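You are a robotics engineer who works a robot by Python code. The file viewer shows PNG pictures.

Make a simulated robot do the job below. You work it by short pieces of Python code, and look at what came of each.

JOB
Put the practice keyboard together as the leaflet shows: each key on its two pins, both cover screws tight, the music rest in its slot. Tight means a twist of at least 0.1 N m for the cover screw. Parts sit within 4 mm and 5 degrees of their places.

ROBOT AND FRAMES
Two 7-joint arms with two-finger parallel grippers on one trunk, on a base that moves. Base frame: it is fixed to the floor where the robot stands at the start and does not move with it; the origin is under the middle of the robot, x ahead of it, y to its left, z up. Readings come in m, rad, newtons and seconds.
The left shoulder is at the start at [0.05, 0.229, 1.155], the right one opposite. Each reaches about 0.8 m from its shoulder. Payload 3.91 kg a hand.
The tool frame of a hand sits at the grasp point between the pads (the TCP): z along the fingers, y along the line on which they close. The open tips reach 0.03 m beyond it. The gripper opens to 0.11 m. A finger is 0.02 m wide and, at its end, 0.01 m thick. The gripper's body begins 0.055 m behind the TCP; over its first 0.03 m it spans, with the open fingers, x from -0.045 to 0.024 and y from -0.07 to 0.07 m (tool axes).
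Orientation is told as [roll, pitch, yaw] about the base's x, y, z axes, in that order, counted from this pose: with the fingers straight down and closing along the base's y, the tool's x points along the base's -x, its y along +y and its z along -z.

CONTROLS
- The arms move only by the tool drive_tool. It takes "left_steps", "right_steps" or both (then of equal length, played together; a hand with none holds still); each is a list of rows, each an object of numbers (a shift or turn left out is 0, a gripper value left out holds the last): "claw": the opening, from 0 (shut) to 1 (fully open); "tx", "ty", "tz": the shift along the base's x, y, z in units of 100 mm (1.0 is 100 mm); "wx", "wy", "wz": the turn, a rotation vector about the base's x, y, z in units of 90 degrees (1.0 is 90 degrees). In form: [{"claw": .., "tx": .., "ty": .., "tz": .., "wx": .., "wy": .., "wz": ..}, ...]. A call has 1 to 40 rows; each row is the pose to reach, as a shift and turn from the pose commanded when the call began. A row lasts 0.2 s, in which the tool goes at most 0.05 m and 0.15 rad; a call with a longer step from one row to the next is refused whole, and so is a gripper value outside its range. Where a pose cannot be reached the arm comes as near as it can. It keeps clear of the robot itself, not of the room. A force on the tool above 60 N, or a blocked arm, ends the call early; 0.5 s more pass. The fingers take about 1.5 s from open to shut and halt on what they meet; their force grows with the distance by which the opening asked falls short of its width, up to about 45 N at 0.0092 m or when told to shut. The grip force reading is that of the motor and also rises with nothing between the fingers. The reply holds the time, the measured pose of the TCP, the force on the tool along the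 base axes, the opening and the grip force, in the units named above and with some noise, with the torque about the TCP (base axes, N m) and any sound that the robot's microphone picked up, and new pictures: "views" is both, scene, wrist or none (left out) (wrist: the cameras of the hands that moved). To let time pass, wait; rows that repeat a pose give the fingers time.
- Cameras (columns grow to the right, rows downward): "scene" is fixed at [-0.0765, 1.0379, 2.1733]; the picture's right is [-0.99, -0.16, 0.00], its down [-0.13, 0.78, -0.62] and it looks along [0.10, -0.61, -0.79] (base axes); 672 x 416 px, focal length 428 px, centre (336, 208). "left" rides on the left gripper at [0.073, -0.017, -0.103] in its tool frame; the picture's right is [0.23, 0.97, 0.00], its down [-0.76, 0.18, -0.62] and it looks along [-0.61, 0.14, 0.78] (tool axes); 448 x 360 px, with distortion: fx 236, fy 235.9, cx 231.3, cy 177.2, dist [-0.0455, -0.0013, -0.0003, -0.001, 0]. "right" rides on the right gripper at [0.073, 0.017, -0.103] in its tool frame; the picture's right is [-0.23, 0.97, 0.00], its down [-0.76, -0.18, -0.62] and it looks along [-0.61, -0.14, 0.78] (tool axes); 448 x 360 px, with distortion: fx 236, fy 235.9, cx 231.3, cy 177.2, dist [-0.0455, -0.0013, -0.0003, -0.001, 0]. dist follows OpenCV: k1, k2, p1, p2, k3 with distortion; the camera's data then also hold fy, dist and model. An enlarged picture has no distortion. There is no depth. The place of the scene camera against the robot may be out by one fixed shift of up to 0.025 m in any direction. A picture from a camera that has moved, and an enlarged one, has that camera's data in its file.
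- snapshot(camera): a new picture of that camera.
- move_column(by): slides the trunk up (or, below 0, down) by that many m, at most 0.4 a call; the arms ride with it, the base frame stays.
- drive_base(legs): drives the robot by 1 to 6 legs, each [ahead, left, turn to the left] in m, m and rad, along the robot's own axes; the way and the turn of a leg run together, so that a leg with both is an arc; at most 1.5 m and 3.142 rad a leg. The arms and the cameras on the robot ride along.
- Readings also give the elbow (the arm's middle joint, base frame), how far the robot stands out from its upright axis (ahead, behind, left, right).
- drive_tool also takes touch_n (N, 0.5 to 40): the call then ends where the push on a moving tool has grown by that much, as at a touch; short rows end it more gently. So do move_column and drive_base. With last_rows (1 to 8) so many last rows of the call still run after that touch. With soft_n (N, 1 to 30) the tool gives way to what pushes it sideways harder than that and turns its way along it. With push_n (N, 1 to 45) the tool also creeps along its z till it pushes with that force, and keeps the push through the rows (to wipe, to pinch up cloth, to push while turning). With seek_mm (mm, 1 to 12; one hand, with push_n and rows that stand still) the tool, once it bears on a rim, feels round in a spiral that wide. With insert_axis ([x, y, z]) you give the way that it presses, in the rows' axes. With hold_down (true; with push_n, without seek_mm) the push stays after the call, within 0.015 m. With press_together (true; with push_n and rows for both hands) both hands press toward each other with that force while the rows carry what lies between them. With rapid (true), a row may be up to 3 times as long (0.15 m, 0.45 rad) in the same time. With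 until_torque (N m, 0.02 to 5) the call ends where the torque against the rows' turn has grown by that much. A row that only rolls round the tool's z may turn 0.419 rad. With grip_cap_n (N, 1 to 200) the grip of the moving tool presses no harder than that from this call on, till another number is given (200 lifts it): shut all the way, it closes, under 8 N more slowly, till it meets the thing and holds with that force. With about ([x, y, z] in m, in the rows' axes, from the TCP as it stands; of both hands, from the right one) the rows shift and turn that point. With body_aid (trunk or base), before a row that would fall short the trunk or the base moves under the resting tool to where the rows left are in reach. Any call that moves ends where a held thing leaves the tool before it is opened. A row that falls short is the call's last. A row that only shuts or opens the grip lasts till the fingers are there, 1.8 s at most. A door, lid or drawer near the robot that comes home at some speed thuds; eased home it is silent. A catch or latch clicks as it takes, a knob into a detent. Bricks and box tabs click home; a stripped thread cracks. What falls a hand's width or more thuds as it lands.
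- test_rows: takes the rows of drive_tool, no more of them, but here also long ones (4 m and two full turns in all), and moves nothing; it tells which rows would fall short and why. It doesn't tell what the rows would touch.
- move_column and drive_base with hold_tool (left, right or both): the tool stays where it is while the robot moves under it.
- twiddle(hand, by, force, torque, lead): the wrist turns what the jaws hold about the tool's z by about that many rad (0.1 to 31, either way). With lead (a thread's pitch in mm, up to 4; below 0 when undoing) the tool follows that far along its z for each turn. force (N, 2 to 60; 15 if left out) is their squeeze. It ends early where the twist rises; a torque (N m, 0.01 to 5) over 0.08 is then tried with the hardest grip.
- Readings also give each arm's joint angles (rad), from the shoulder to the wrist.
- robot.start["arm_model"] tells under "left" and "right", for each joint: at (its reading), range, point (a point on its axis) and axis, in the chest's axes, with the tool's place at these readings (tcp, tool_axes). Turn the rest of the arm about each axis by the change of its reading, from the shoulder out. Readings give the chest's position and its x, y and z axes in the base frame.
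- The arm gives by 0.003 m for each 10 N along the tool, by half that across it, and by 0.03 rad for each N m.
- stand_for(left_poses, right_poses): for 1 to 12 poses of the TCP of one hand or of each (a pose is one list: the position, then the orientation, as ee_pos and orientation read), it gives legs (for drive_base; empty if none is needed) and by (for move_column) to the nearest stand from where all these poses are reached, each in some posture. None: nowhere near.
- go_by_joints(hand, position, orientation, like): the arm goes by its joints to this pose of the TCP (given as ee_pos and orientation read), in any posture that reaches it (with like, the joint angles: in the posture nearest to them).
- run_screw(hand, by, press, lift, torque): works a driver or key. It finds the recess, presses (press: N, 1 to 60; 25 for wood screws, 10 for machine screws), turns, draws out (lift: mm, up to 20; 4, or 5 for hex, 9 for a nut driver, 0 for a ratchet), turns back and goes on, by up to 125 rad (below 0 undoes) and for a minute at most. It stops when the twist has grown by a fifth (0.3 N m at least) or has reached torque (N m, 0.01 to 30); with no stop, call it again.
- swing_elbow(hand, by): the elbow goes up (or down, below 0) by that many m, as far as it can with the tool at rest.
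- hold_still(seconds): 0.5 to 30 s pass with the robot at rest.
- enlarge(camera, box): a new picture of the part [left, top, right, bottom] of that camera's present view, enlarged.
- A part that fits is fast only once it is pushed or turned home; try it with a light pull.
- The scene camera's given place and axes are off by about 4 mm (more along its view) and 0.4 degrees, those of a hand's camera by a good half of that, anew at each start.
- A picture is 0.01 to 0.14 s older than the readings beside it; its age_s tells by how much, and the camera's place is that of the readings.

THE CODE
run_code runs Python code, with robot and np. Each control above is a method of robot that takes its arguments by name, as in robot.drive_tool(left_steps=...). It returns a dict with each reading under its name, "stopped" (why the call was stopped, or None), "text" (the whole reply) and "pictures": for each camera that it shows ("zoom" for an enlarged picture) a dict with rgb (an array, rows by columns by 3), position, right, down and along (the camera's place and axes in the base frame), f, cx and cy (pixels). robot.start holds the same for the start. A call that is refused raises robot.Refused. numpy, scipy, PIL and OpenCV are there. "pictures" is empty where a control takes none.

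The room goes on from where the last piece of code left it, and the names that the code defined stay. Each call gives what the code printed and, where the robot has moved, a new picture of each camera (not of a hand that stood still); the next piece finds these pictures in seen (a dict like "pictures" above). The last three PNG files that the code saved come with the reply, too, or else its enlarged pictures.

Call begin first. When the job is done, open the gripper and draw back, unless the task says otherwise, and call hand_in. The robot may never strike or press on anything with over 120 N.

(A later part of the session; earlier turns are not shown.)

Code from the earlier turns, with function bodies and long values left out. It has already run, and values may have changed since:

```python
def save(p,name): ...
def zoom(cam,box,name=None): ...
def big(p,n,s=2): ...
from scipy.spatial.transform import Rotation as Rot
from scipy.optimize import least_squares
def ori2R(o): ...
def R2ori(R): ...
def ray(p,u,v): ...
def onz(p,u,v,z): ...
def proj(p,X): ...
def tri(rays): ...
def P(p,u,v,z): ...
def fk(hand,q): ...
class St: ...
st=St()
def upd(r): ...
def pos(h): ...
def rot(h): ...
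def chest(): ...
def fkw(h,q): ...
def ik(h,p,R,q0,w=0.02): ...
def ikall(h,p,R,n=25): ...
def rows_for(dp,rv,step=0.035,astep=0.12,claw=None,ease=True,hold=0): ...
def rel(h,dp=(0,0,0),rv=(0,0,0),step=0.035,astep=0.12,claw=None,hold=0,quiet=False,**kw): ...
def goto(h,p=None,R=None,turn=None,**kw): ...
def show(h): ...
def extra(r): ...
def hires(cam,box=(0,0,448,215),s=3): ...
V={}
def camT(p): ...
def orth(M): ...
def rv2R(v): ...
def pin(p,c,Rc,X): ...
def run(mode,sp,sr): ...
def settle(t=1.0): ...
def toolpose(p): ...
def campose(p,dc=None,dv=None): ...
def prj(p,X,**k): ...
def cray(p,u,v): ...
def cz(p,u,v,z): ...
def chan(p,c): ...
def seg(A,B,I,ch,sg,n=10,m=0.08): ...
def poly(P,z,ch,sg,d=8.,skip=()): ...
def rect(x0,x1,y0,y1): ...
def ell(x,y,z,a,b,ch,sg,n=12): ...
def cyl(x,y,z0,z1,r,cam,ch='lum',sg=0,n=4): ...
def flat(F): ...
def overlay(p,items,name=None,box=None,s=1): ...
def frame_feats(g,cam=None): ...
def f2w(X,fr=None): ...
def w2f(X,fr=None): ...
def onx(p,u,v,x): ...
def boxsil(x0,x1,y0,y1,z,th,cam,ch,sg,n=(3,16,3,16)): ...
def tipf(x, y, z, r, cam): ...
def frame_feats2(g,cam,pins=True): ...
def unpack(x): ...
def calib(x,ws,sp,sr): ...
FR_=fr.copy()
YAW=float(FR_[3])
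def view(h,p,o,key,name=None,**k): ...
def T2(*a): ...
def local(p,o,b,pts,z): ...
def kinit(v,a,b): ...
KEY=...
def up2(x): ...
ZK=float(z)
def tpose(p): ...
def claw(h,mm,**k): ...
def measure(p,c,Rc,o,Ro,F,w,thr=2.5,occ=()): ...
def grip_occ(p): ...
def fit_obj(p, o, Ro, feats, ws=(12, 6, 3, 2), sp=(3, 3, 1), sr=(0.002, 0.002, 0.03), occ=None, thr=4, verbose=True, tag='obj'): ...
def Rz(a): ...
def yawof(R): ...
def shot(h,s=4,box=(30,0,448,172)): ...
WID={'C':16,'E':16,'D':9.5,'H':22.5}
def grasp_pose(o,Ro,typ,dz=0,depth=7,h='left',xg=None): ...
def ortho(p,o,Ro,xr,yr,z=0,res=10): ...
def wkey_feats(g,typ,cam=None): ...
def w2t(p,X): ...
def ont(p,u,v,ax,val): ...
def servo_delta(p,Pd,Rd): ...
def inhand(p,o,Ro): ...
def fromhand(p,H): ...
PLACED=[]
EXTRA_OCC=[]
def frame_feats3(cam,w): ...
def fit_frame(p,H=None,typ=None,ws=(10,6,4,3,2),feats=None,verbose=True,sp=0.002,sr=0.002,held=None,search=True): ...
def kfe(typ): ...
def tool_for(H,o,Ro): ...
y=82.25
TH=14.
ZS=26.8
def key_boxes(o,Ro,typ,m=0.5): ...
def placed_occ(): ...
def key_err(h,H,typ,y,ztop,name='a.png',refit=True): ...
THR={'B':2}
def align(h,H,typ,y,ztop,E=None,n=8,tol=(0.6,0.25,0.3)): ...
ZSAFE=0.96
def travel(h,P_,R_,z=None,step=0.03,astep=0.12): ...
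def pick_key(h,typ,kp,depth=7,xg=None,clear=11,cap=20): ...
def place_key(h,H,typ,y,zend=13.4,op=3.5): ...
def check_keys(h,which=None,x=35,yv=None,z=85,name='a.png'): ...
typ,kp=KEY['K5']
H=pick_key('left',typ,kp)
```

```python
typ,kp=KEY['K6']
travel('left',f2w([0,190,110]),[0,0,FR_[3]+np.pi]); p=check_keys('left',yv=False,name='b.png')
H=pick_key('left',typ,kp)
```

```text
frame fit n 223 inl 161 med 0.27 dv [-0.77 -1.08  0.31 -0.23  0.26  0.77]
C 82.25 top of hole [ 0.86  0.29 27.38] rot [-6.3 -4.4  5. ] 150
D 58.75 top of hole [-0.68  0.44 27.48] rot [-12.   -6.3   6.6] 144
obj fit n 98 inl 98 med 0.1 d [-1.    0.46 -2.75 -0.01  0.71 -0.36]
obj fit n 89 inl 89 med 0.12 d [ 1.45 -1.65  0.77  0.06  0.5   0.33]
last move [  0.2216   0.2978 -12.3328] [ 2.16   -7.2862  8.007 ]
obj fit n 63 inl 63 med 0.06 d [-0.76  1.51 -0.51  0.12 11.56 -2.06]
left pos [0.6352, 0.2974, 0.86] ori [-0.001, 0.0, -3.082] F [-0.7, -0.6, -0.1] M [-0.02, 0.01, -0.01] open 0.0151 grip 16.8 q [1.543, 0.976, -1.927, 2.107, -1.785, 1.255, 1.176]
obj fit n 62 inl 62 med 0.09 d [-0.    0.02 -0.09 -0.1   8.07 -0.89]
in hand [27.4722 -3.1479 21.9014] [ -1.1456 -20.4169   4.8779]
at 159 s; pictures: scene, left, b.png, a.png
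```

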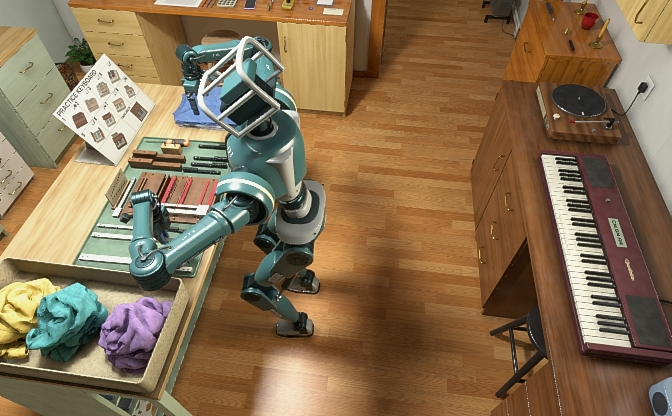

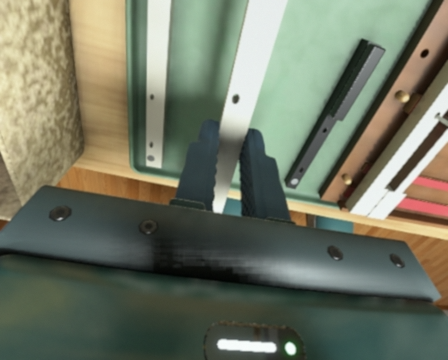

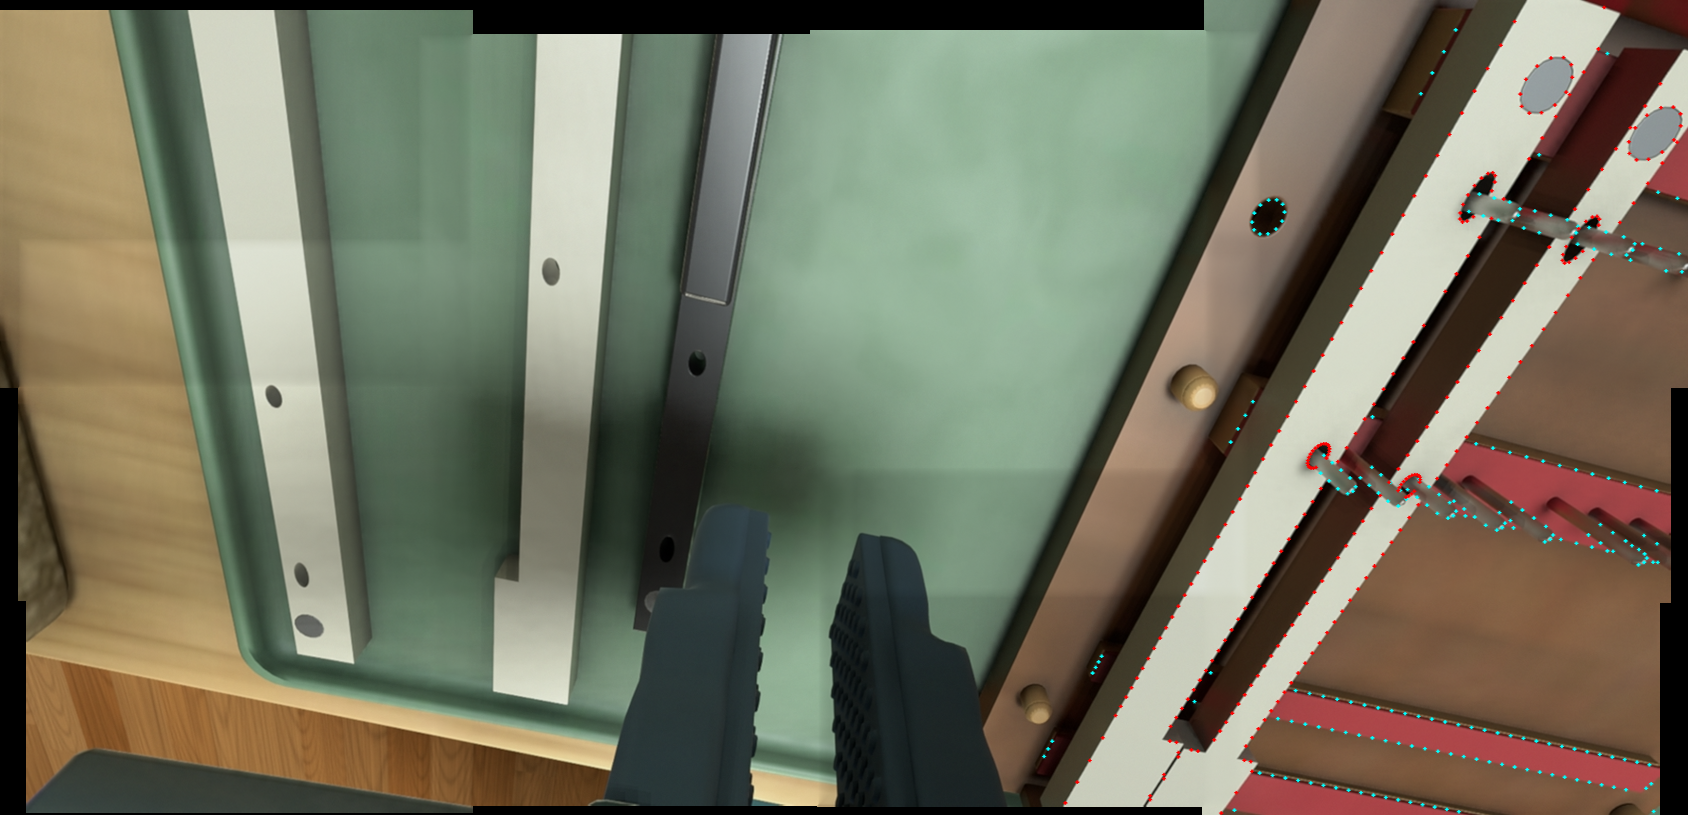

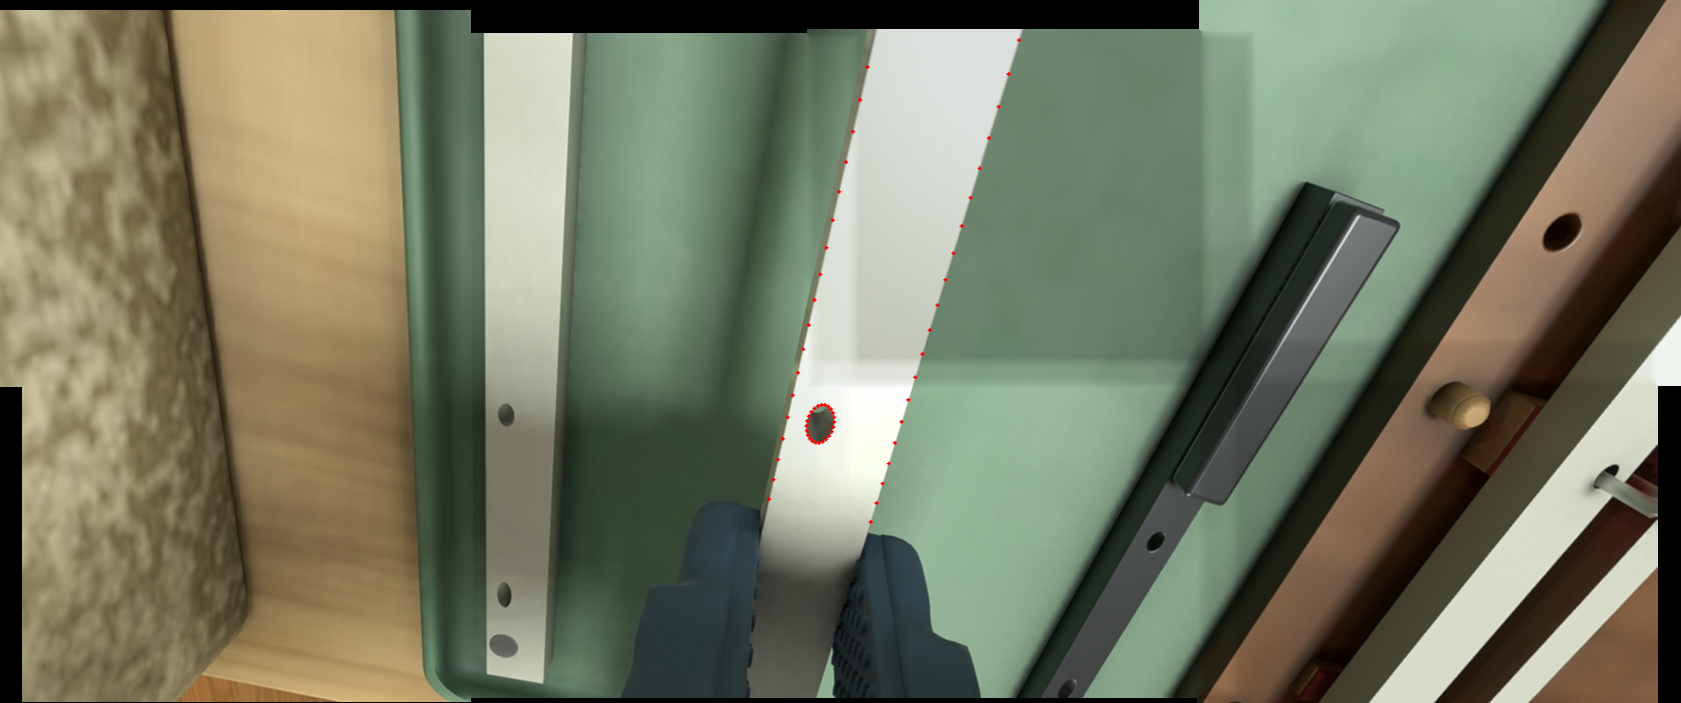

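```python
def rob(r): return np.sign(r)*np.sqrt(np.log1p(r*r))
def fit_obj(p,o,Ro,feats,ws=(12,6,3,2),sp=(3,3,1),sr=(0.002,0.002,0.03),occ=None,thr=4,verbose=True,tag='obj'):
    c,Rc=campose(p); x=np.zeros(6); occ=grip_occ(p) if occ is None else occ; S=np.r_[np.array(sp)/1000,sr]/np.array([1,1,1,2,2,1])
    P_=lambda x:(o+Ro@x[:3],Ro@rv2R(x[3:]))
    for w in ws:
        o1,R1=P_(x); F=feats((c-o1)@R1*1000); q,n,ok=measure(p,c,Rc,o1,R1,F,w,thr=thr,occ=occ); X=flat(F)[0][ok]/1000
        def e_(x):
            o1,R1=P_(x); return np.sum((pin(p,c,Rc,o1+X@R1.T)-q[ok])*n[ok],1)
        s=least_squares(lambda x:np.r_[rob(e_(x)/(0.45 if w<5 else w/4)),x/S],x,x_scale=1e-3); x=s.x
    e=np.abs(e_(x)); o1,R1=P_(x); p['pts_'+tag]=pin(p,c,Rc,o1+X@R1.T); p['q_'+tag]=((e<0.7).sum(),len(e))
    if verbose: print(tag,'fit n',ok.sum(),'inl',(e<0.7).sum(),'med',np.median(e).round(2),'d',(x*1000).round(2))
    return o1,R1
def fit_frame(p,H=None,typ=None,ws=(10,6,4,3,2),feats=None,verbose=True,sp=0.002,sr=0.0015,held=None,search=True):
    Rf=Rz(FR_[3]); feats=feats or frame_feats3
    if p.get('dv') is None: p['dv']=np.zeros(6)
    def occs():
        occ=grip_occ(p)+placed_occ()+EXTRA_OCC
        if H is not None: occ+=(held or (lambda o,R:key_boxes(o,R,typ)))(*fromhand(p,H))
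        return occ
    def solve(ws):
      for w in ws:
        c,Rc=campose(p); F=feats(w2f(c),w)
        q,n,ok=measure(p,c,Rc,FR_[:3],Rf,F,w,thr=4,occ=occs()); X=f2w(flat(F)[0])[ok]
        e_=lambda d:np.sum((prj(p,X,dv=d)-q[ok])*n[ok],1)
        s=least_squares(lambda d:np.r_[rob(e_(d)/(0.45 if w<5 else w/5)),d[:3]/sp,d[3:]/sr],p['dv'],x_scale=1e-3); p['dv']=s.x
      return np.abs(e_(s.x)),X
    best=None; d0=p['dv'].copy()
    for off in ([(0,0)]+([(1.5,0),(-1.5,0),(0,1.5),(0,-1.5)] if search else [])):
        p['dv']=d0+np.r_[off[0]/1000,off[1]/1000,0,0,0,0]; e,X=solve(ws); sc=(e<0.6).sum()
        if best is None or sc>best[0]: best=(sc,p['dv'].copy(),e,X)
        if off==(0,0) and sc>0.72*len(e) and np.median(e)<0.3: break
    sc,p['dv'],e,X=best; p['pts_frame']=prj(p,X); p['fq']=(int(sc),len(e),np.median(e))
    if verbose: print('frame fit n',len(e),'inl',sc,'med',np.median(e).round(2),'dv',(p['dv']*1000).round(2))
def align(h,H,typ,y,ztop,E=None,n=9,tol=(0.6,0.25,0.3),zmin=58.6):
    for i in range(n+1):
        if E is None: E=key_err(h,H,typ,y,ztop); H=E['H']
        z=E['a'][2]+TH
        if (abs(E['a'][0])<tol[0] and abs(E['a'][1])<tol[1] and abs(E['gy'])<tol[2] and abs(E['e'][2])<0.0045 and z<ztop+1.0 and np.abs(E['e'][:2]).max()<0.015) : E['ok']=True; return E
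        if i==n or E['p']['fq'][0]<50: E['ok']=False; return E
        g=1.0 if np.linalg.norm(E['dp'][:2])>0.001 else 0.7
        rv=E['rv']*np.where(np.abs(E['rv'])>0.009,0.8,[0,0,0.5 if abs(E['e'][2])>0.003 else 0])
        o=fromhand(E['p'],H)[0]; tp=tpose(E['p'])[0]
        zt=max(zmin,z-2.5 if z>ztop+1 else z-0.8)
        dp=(f2w([22,y,zt])-o)*[g,g,1]-np.cross(rv,o-tp)
        rel(h,dp,rv,step=0.003); E=None
def place_key(h,H,typ,y,zend=13.6,op=3.5):
    travel(h,*tool_for(H,f2w([22,y,66]),Rz(FR_[3])),step=0.025,astep=0.1)
    E=align(h,H,typ,y,61); H=E['H']; assert E['ok']
    r=rel(h,[0,0,-(E['a'][2]-40.5)/1000],step=0.001,touch_n=3); E=key_err(h,H,typ,y,54,name=None); assert not r['stopped'] and E['a'][2]<42
    assert abs(E['gy'])<0.9
    r=rel(h,[0,0,-0.007],step=0.001,touch_n=3); E=key_err(h,H,typ,y,47); assert not r['stopped'] and E['a'][2]<35.5
    r=rel(h,[0,0,-(E['a'][2]-zend)/1000],step=0.002,touch_n=3); E=key_err(h,H,typ,y,26); assert E['a'][2]<zend+1.5
    claw(h,WID[typ]+op); r=rel(h,[0,0,0.03],step=0.006,touch_n=4); assert not r['stopped']
    PLACED.append((typ,y))
p=shot('left'); H=(H[0],np.diag([1.,-1,-1]))
o,Ro=fit_obj(p,*fromhand(p,H),kfe(typ),sp=(1,1,0.6),sr=(0.004,0.004,0.02)); H=inhand(p,o,Ro); print(H[0]*1000,Rot.from_matrix(H[1]@np.diag([1,-1,-1])).as_rotvec()*1000)
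place_key('left',H,typ,35.25); p=check_keys('left',name='b.png',yv=0)
```

```text
obj fit n 62 inl 62 med 0.14 d [-0.09 -0.03 -0.24  0.08  1.06 -1.88]
[27.3856 -3.1194 22.1442] [ 0.0838 -1.061   1.8844]
fq 273 324 bal [-0.01  1.68 51.34] guide dy 1.71 rot [1.4 2.9 0.7] slip [ 0.03 -0.04 -0.08] F [-0.3, 0.1, -0.4]
fq 268 314 bal [ 0.17 -0.32 49.32] guide dy -0.28 rot [1.3 3.7 0.6] slip [ 0.02 -0.01 -0.05] F [0.3, 0.3, 0.6]
fq 263 311 bal [-0.87 -0.41 46.19] guide dy -0.37 rot [1.3 4.7 0.8] slip [ 0.   -0.01 -0.01] F [0.7, -0.1, 0.2]
fq 262 311 bal [ 0.1  -0.28 46.09] guide dy -0.24 rot [1.3 5.6 0.9] slip [ 0.   -0.01 -0.01] F [-0.8, -0.2, -0.2]
fq 256 310 bal [-0.04  0.76 44.94] guide dy 0.82 rot [1.3 6.4 1.2] slip [ 0. -0. -0.] F [0.0, -1.0, -0.7]
fq 261 306 bal [ 0.01 -0.28 44.83] guide dy -0.23 rot [1.4 7.1 0.9] slip [ 0.   -0.01 -0.01] F [-0.5, 0.0, 0.3]
fq 253 303 bal [ 0.09 -0.21 44.89] guide dy -0.16 rot [1.3 7.8 1.1] slip [ 0.   -0.   -0.01] F [0.1, -0.2, 0.0]
fq 247 297 bal [ 0.03 -0.21 40.33] guide dy -0.16 rot [1.2 9.1 1.2] slip [-0.01 -0.01  0.  ] F [0.7, 0.1, -0.6]
fq 240 290 bal [-0.07 -0.17 33.25] guide dy -0.09 rot [1.3 9.1 1.5] slip [-0.01 -0.02  0.02] F [-0.4, -0.3, -0.5]
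fq 206 270 bal [-0.75 -0.17 13.14] guide dy -0.07 rot [1.3 8.9 2. ] slip [ 0.01 -0.    0.07] F [-0.7, 0.3, 0.8]
frame fit n 365 inl 288 med 0.21 dv [-0.08  0.52 -0.67  1.18  1.88  0.53]
C 82.25 top of hole [ 0.83  0.23 27.22] rot [-5.7  0.8  2.6] 119
D 58.75 top of hole [-0.63  0.18 27.44] rot [ 1.9 -1.6  1.6] 125
E 35.25 top of hole [-0.38  0.15 25.86] rot [-4.8  6.4  2.2] 86
at 181 s; pictures: scene, left, a.png, b.png
```

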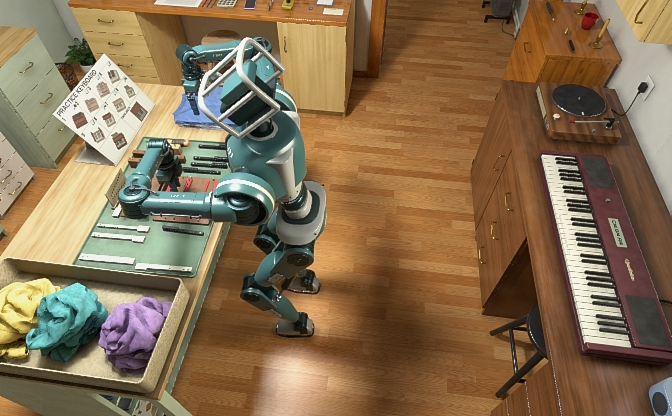

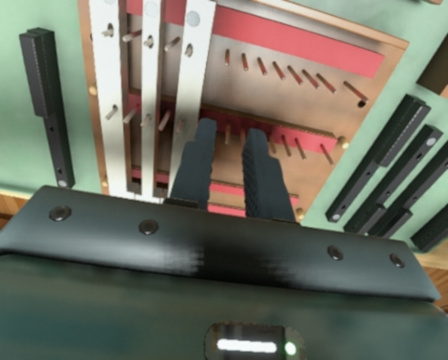

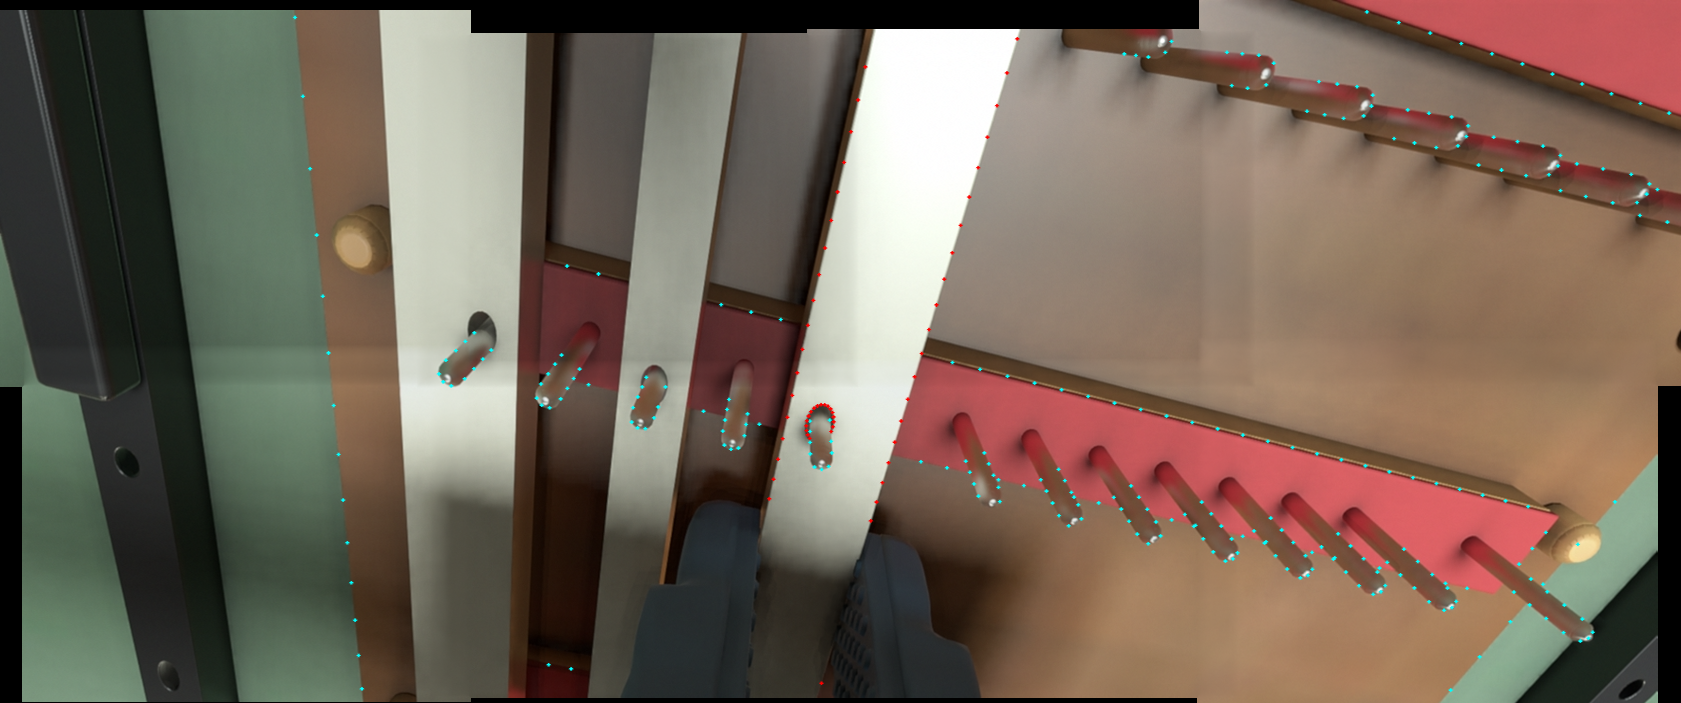

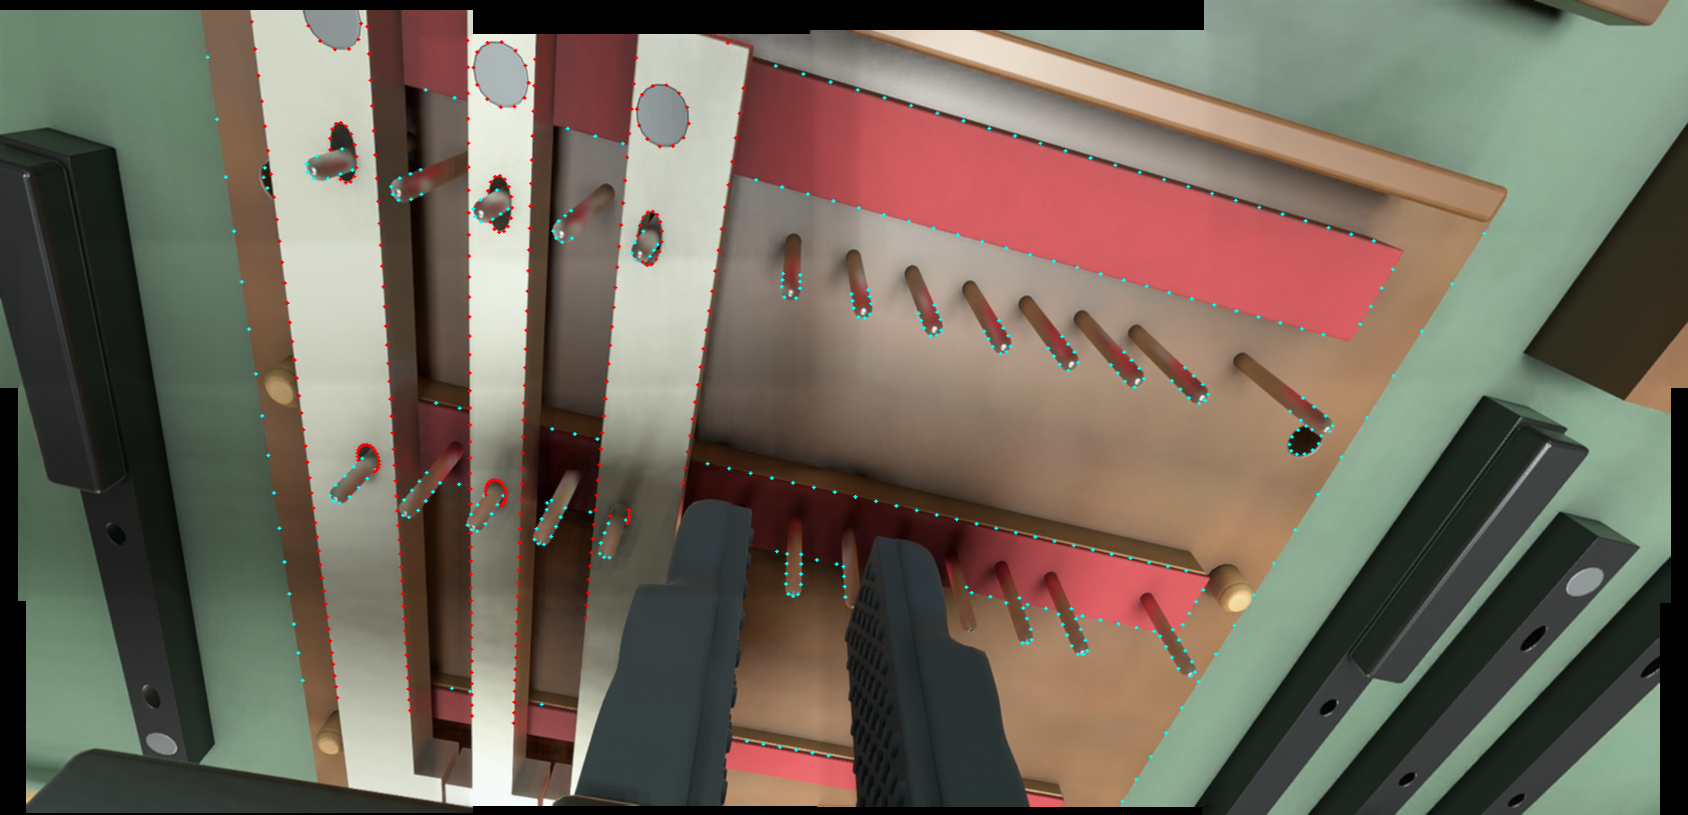

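```python
rel('left',[0,0,0.1]); 
view('left',[0.66,0.34,1.06],[0,0,YAW+np.pi/2],'BA','a.png')
view('left',[0.72,0.42,1.08],[0,0,YAW+np.pi/2+0.5],'BB','b.png')
SB=zoom('scene',[0,240,200,364]); big(SB,'c.png',2)
```

```text
at 189 s; pictures: scene, left, a.png, b.png, c.png
```

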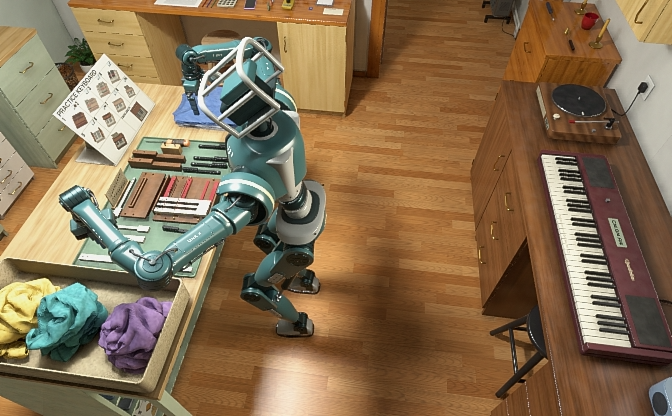

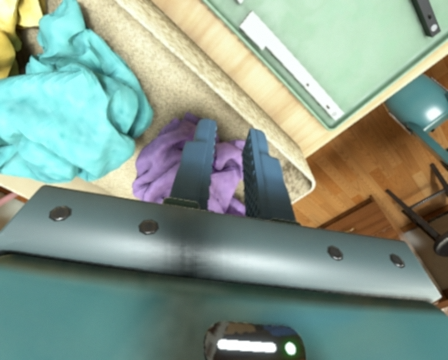

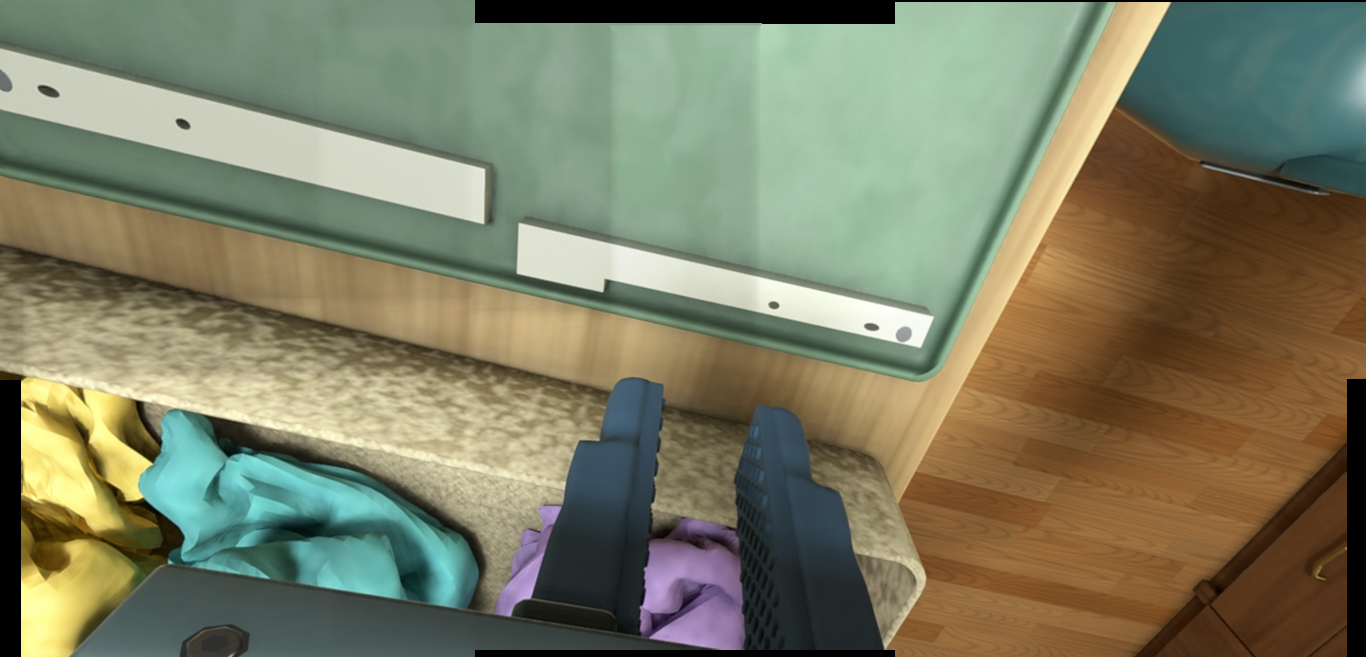

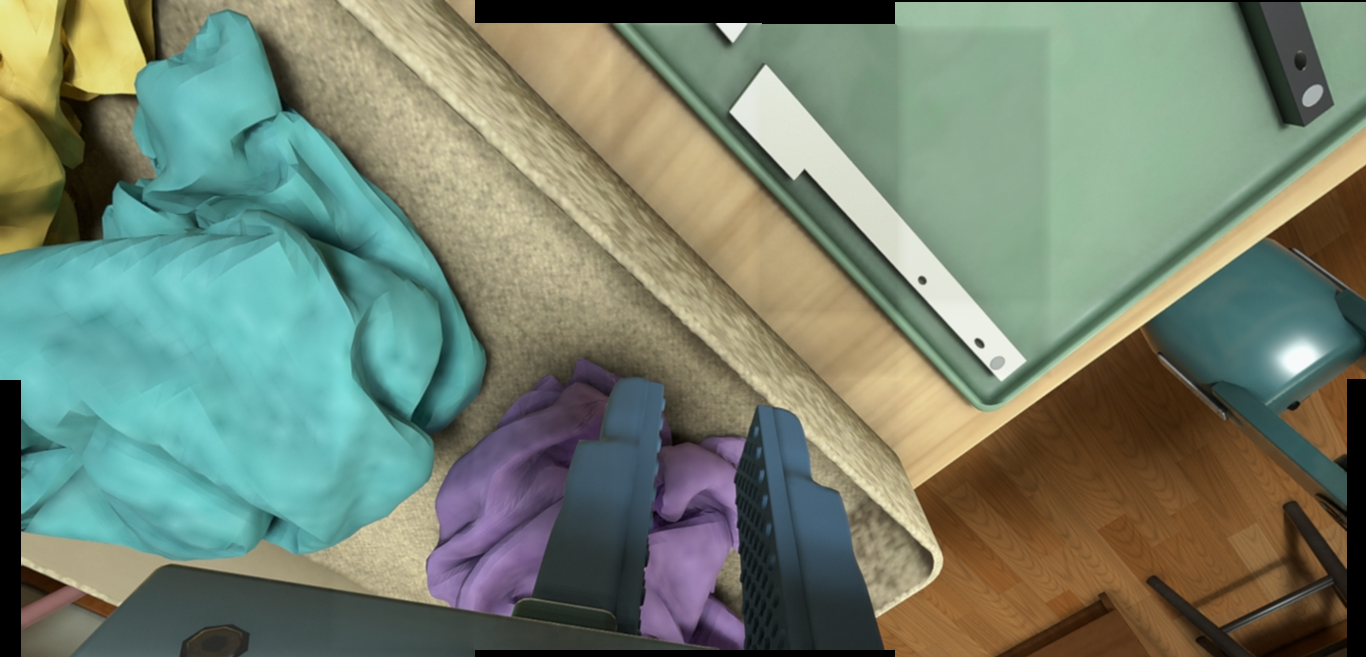

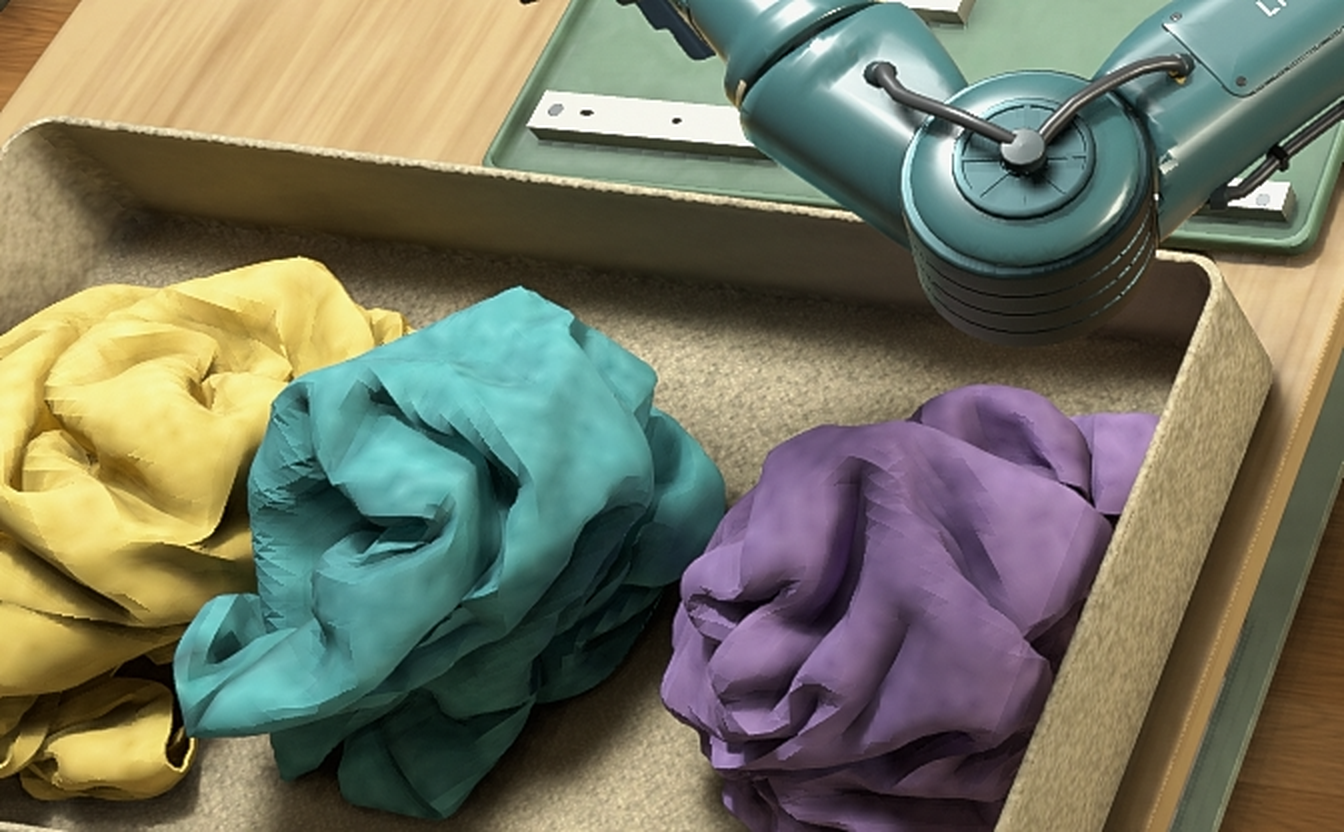

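```python
print(T2('BA',(920,570),'BB',(936,560)))
for z in (0.90,0.92,0.94):
    print(z,cz(V['BA'],400,455,z),cz(V['BB'],620,255,z),cz(V['BB'],340,0,z))
print('base',cz(V['BA'],400,352,0.824),cz(V['BA'],10,247,0.824),cz(V['BB'],650,215,0.824))
```

```text
(array([0.5206, 0.4404, 0.9192]), array([1.5, 1.5]))
0.9 [0.7679 0.4586 0.9   ] [0.7384 0.4463 0.9   ] [0.8565 0.4508 0.9   ]
0.92 [0.761  0.4442 0.92  ] [0.7407 0.4408 0.92  ] [0.8505 0.445  0.92  ]
0.94 [0.7541 0.4297 0.94  ] [0.743  0.4353 0.94  ] [0.8445 0.4392 0.94  ]
base [0.7944 0.4479 0.824 ] [0.9748 0.4455 0.824 ] [0.7316 0.4419 0.824 ]
at 189 s; pictures: none, as the robot has not moved
```

```python
print('tray rim',cz(V['BA'],700,326,0.831),cz(V['BA'],200,213,0.831), T2('BA',(920,376),'BB',(986,406)))
def pick_key(h,typ,kp,depth=7,xg=None,clear=11,cap=20,careful=False):
    o,Ro=kp[:3],Rz(kp[3]); gp=lambda dz:grasp_pose(o,Ro,typ,dz=dz,depth=depth,h=h,xg=xg); th=THR.get(typ,4)
    claw(h,WID[typ]+clear,grip_cap_n=cap)
    travel(h,*gp(45)); p=shot(h); o,Ro=fit_obj(p,o,Ro,kfe(typ),ws=(20,12,6,3,2),sp=(3,3,1.5),thr=th)
    overlay(p,[(p['pts_obj'],(255,0,0))],'a.png'); assert p['q_obj'][0]>45
    r=rel(h,*servo_delta(p,*gp(13)),step=0.005,touch_n=5); assert not r['stopped']
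    p=shot(h); o,Ro=fit_obj(p,o,Ro,kfe(typ),ws=(20,12,6,3,2),sp=(3,3,1.5),thr=th)
    dp,rv=servo_delta(p,*gp(0)); print('last move',dp*1000,rv*1000); overlay(p,[(p['pts_obj'],(255,0,0))],'a.png')
    assert np.linalg.norm(dp[:2])<0.003 and p['q_obj'][0]>40 and abs(dp[2]+0.013)<0.003
    r=rel(h,dp,rv*0.5,step=0.002,touch_n=4); assert not r['stopped']
    claw(h,0,grip_cap_n=cap); p=shot(h); o,Ro=fit_obj(p,o,Rz(yawof(Ro)),kfe(typ),ws=(20,12,6,3,2),sp=(3,3,1.5),thr=th); H=inhand(p,o,Ro); show(h)
    rel(h,[0,0,0.012],step=0.004); rel(h,[0,0,0.07],step=0.015); p=shot(h)
    o,Ro=fit_obj(p,*fromhand(p,H),kfe(typ),sp=(1,1,0.6),sr=(0.004,0.008,0.01),thr=th); H=inhand(p,o,Ro); print('in hand',H[0]*1000,Rot.from_matrix(H[1]@np.diag([1,-1,-1])).as_rotvec()*1000)
    overlay(p,[(p['pts_obj'],(255,0,0))],'a.png'); return H
goto('left',[0.66,0.34,1.03],[0,0,0.07])
typ,kp=KEY['K7']; H=pick_key('left',typ,kp,depth=6.5,clear=8)
```

```text
tray rim [0.6458 0.3875 0.831 ] [0.88   0.4009 0.831 ] (array([0.5323, 0.3761, 0.8451]), array([0.1, 0.1]))
obj fit n 93 inl 88 med 0.08 d [ 0.1   0.24 -0.51  0.05 -0.19 -0.4 ]
obj fit n 79 inl 78 med 0.05 d [-0.29 -0.31  0.36  0.04  0.05 -0.31]
last move [ -0.2409   0.6613 -13.2458] [-0.0629 -3.1154  6.0167]
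STOPPED stopped in row 7 (left hand): the force on the tool changed by as much as was asked; the commanded pose now lies on the row's line, as far along as the tool got
Traceback (most recent call last):
  File "code38", line 18, in <module>
    typ,kp=KEY['K7']; H=pick_key('left',typ,kp,depth=6.5,clear=8)
                        ~~~~~~~~^^^^^^^^^^^^^^^^^^^^^^^^^^^^^^^^^
  File "code38", line 12, in pick_key
    r=rel(h,dp,rv*0.5,step=0.002,touch_n=4); assert not r['stopped']
                                                    ^^^^^^^^^^^^^^^^
AssertionError
at 200 s; pictures: scene, left, a.png
```

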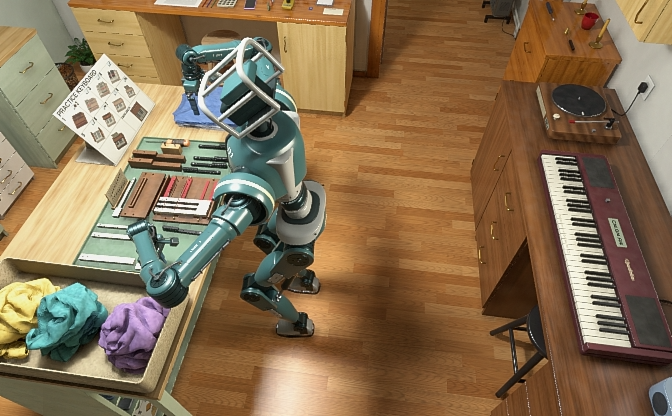

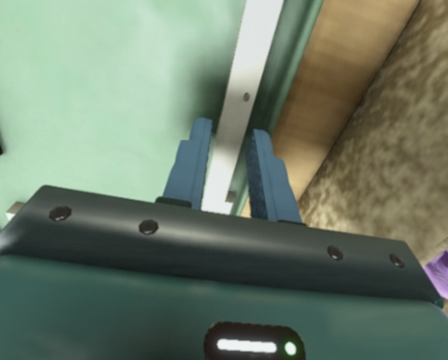

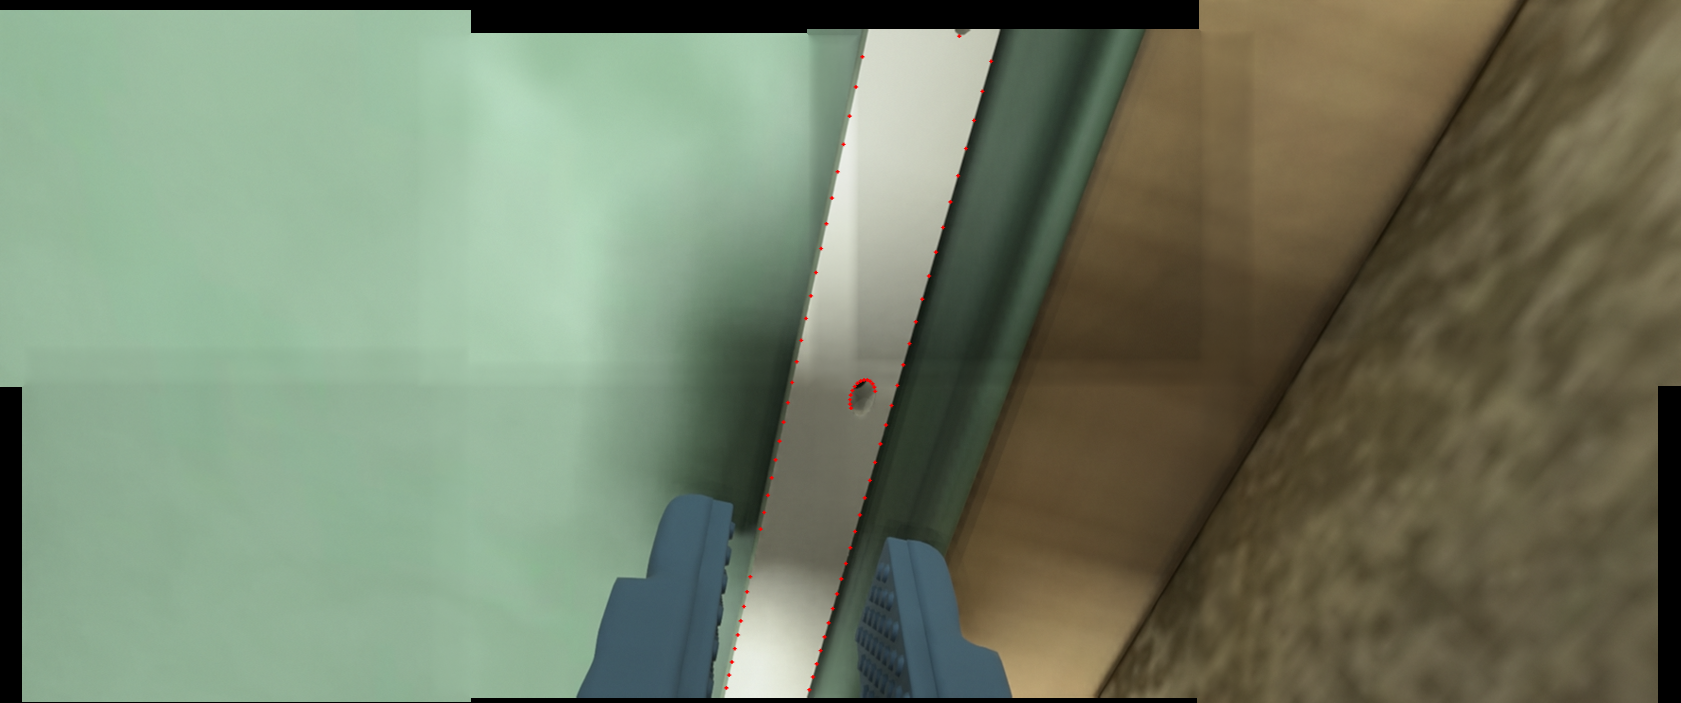

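```python
p=shot('left'); show('left')
o,Ro=fit_obj(p,kp[:3],Rz(kp[3]),kfe(typ),ws=(20,12,6,3,2),sp=(3,3,1.5)); print(w2t(p,o),o)
overlay(p,[(p['pts_obj'],(255,0,0))],'a.png');
```

```text
left pos [0.646, 0.3616, 0.8655] ori [0.001, 0.004, 0.063] F [0.3, -0.2, 0.3] M [-0.01, 0.0, 0.02] open 0.0241 grip 0.0 q [1.386, 1.155, -1.71, 2.042, -1.78, 1.335, -2.21]
obj fit n 74 inl 69 med 0.05 d [-0.76 -0.09 -0.74  0.04 -0.09  0.61]
[28.1654  2.9064 26.2512] [0.6165 0.3645 0.84  ]
at 201 s; pictures: scene, a.png
```

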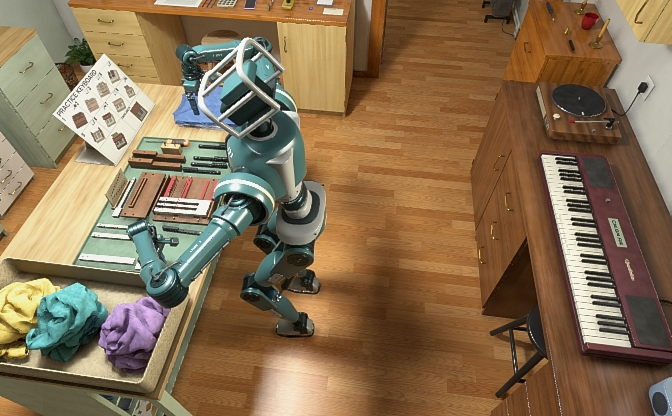

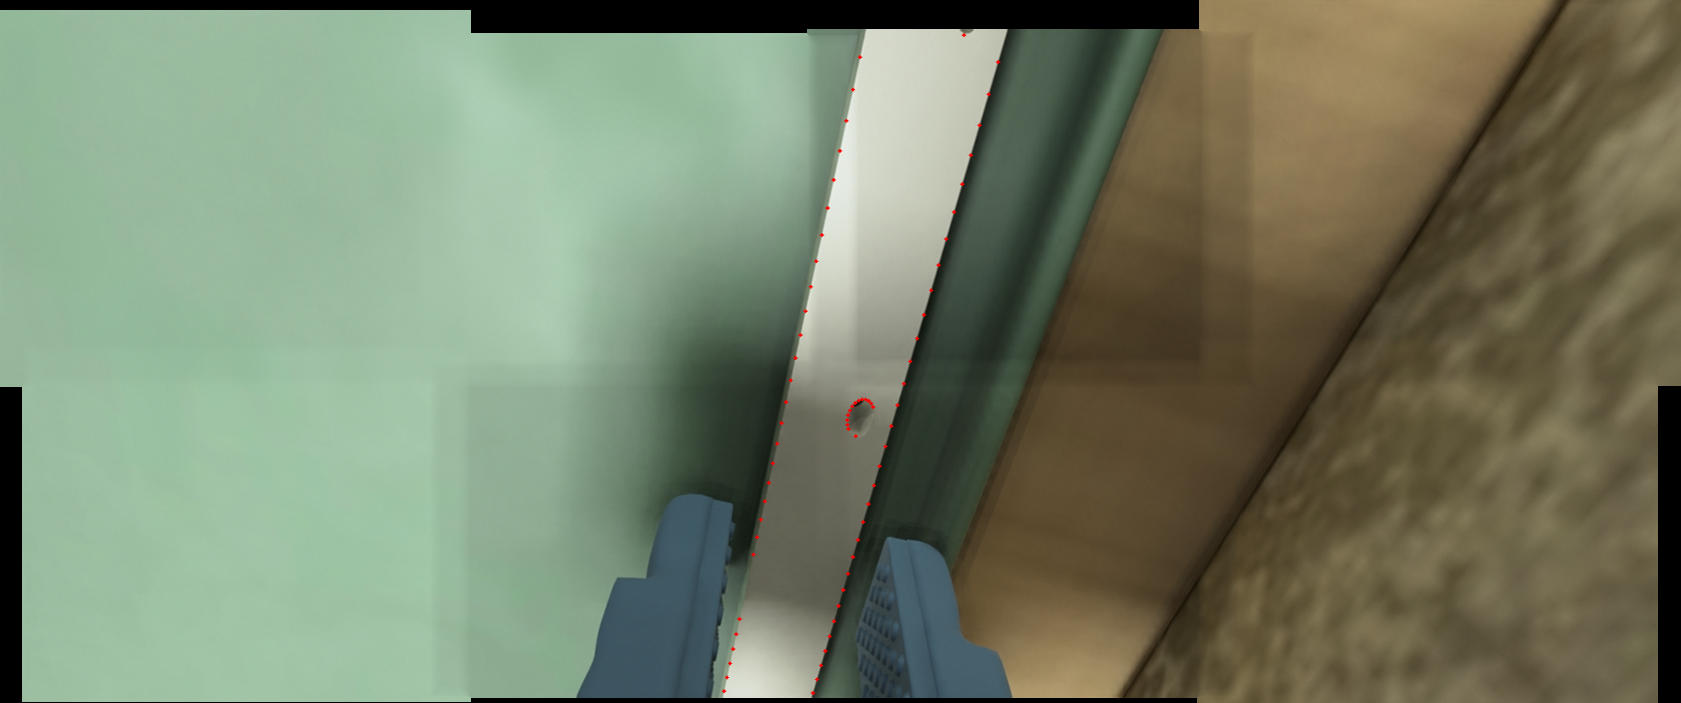

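```python
print(ont(p,1140,50,2,29),ont(p,1030,340,2,29))
rel('left',[0,0,0.0004]); claw('left',0,grip_cap_n=10); show('left')
r=rel('left',[0.004,-0.018,0.0],step=0.002,touch_n=5); show('left')
claw('left',26); p=shot('left')
o,Ro=fit_obj(p,o+[0.004,-0.018,0],Ro,kfe(typ),ws=(25,20,12,6,3,2),sp=(3,3,1.5)); print(w2t(p,o),o)
overlay(p,[(p['pts_obj'],(255,0,0))],'b.png');
if p['q_obj'][0]>50:
    rel('left',[0,0,0.03],step=0.01)
    zs=ZSAFE; ZSAFE=0.89
    try: H=pick_key('left',typ,np.r_[o[:2],ZK,yawof(Ro)],depth=6.5,clear=10)
    finally: ZSAFE=zs
```

```text
[77.6747 24.0958 29.    ] [43.6146 24.039  29.    ]
left pos [0.646, 0.3617, 0.8655] ori [0.002, 0.004, 0.07] F [-1.0, 1.0, 0.7] M [-0.01, 0.02, 0.03] open 0.0153 grip 11.6 q [1.386, 1.155, -1.71, 2.042, -1.78, 1.335, -2.203]
left pos [0.6503, 0.3432, 0.8667] ori [0.002, 0.002, 0.07] F [0.2, 0.3, -1.0] M [0.01, -0.01, 0.01] open 0.0152 grip 11.7 q [1.382, 1.101, -1.703, 2.04, -1.785, 1.347, -2.152]
obj fit n 85 inl 81 med 0.06 d [ 0.28  1.11 -0.3   0.03 -0.04 -0.11]
[28.2155  3.2196 26.3869] [0.6203 0.3454 0.8397]
obj fit n 101 inl 95 med 0.05 d [ 0.2  -0.56 -0.93  0.01  0.02 -0.31]
obj fit n 87 inl 83 med 0.05 d [ 0.24 -0.01  0.08  0.03 -0.02 -0.2 ]
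last move [ -0.0963  -0.4865 -13.2454] [-1.151  -3.3141  0.6062]
obj fit n 68 inl 64 med 0.11 d [-0.   -0.66  1.03  0.1   0.04 -2.79]
left pos [0.649, 0.3444, 0.8629] ori [-0.004, -0.007, 0.07] F [0.7, 0.2, 0.4] M [0.0, 0.04, 0.02] open 0.0152 grip 17.0 q [1.358, 1.107, -1.688, 2.044, -1.805, 1.339, -2.15]
obj fit n 57 inl 55 med 0.09 d [-0.05  0.02 -0.17  0.4   0.33 -0.08]
in hand [28.1609  3.2132 22.6281] [-1.9488  5.9024  1.275 ]
at 217 s; pictures: scene, left, b.png, a.png
```

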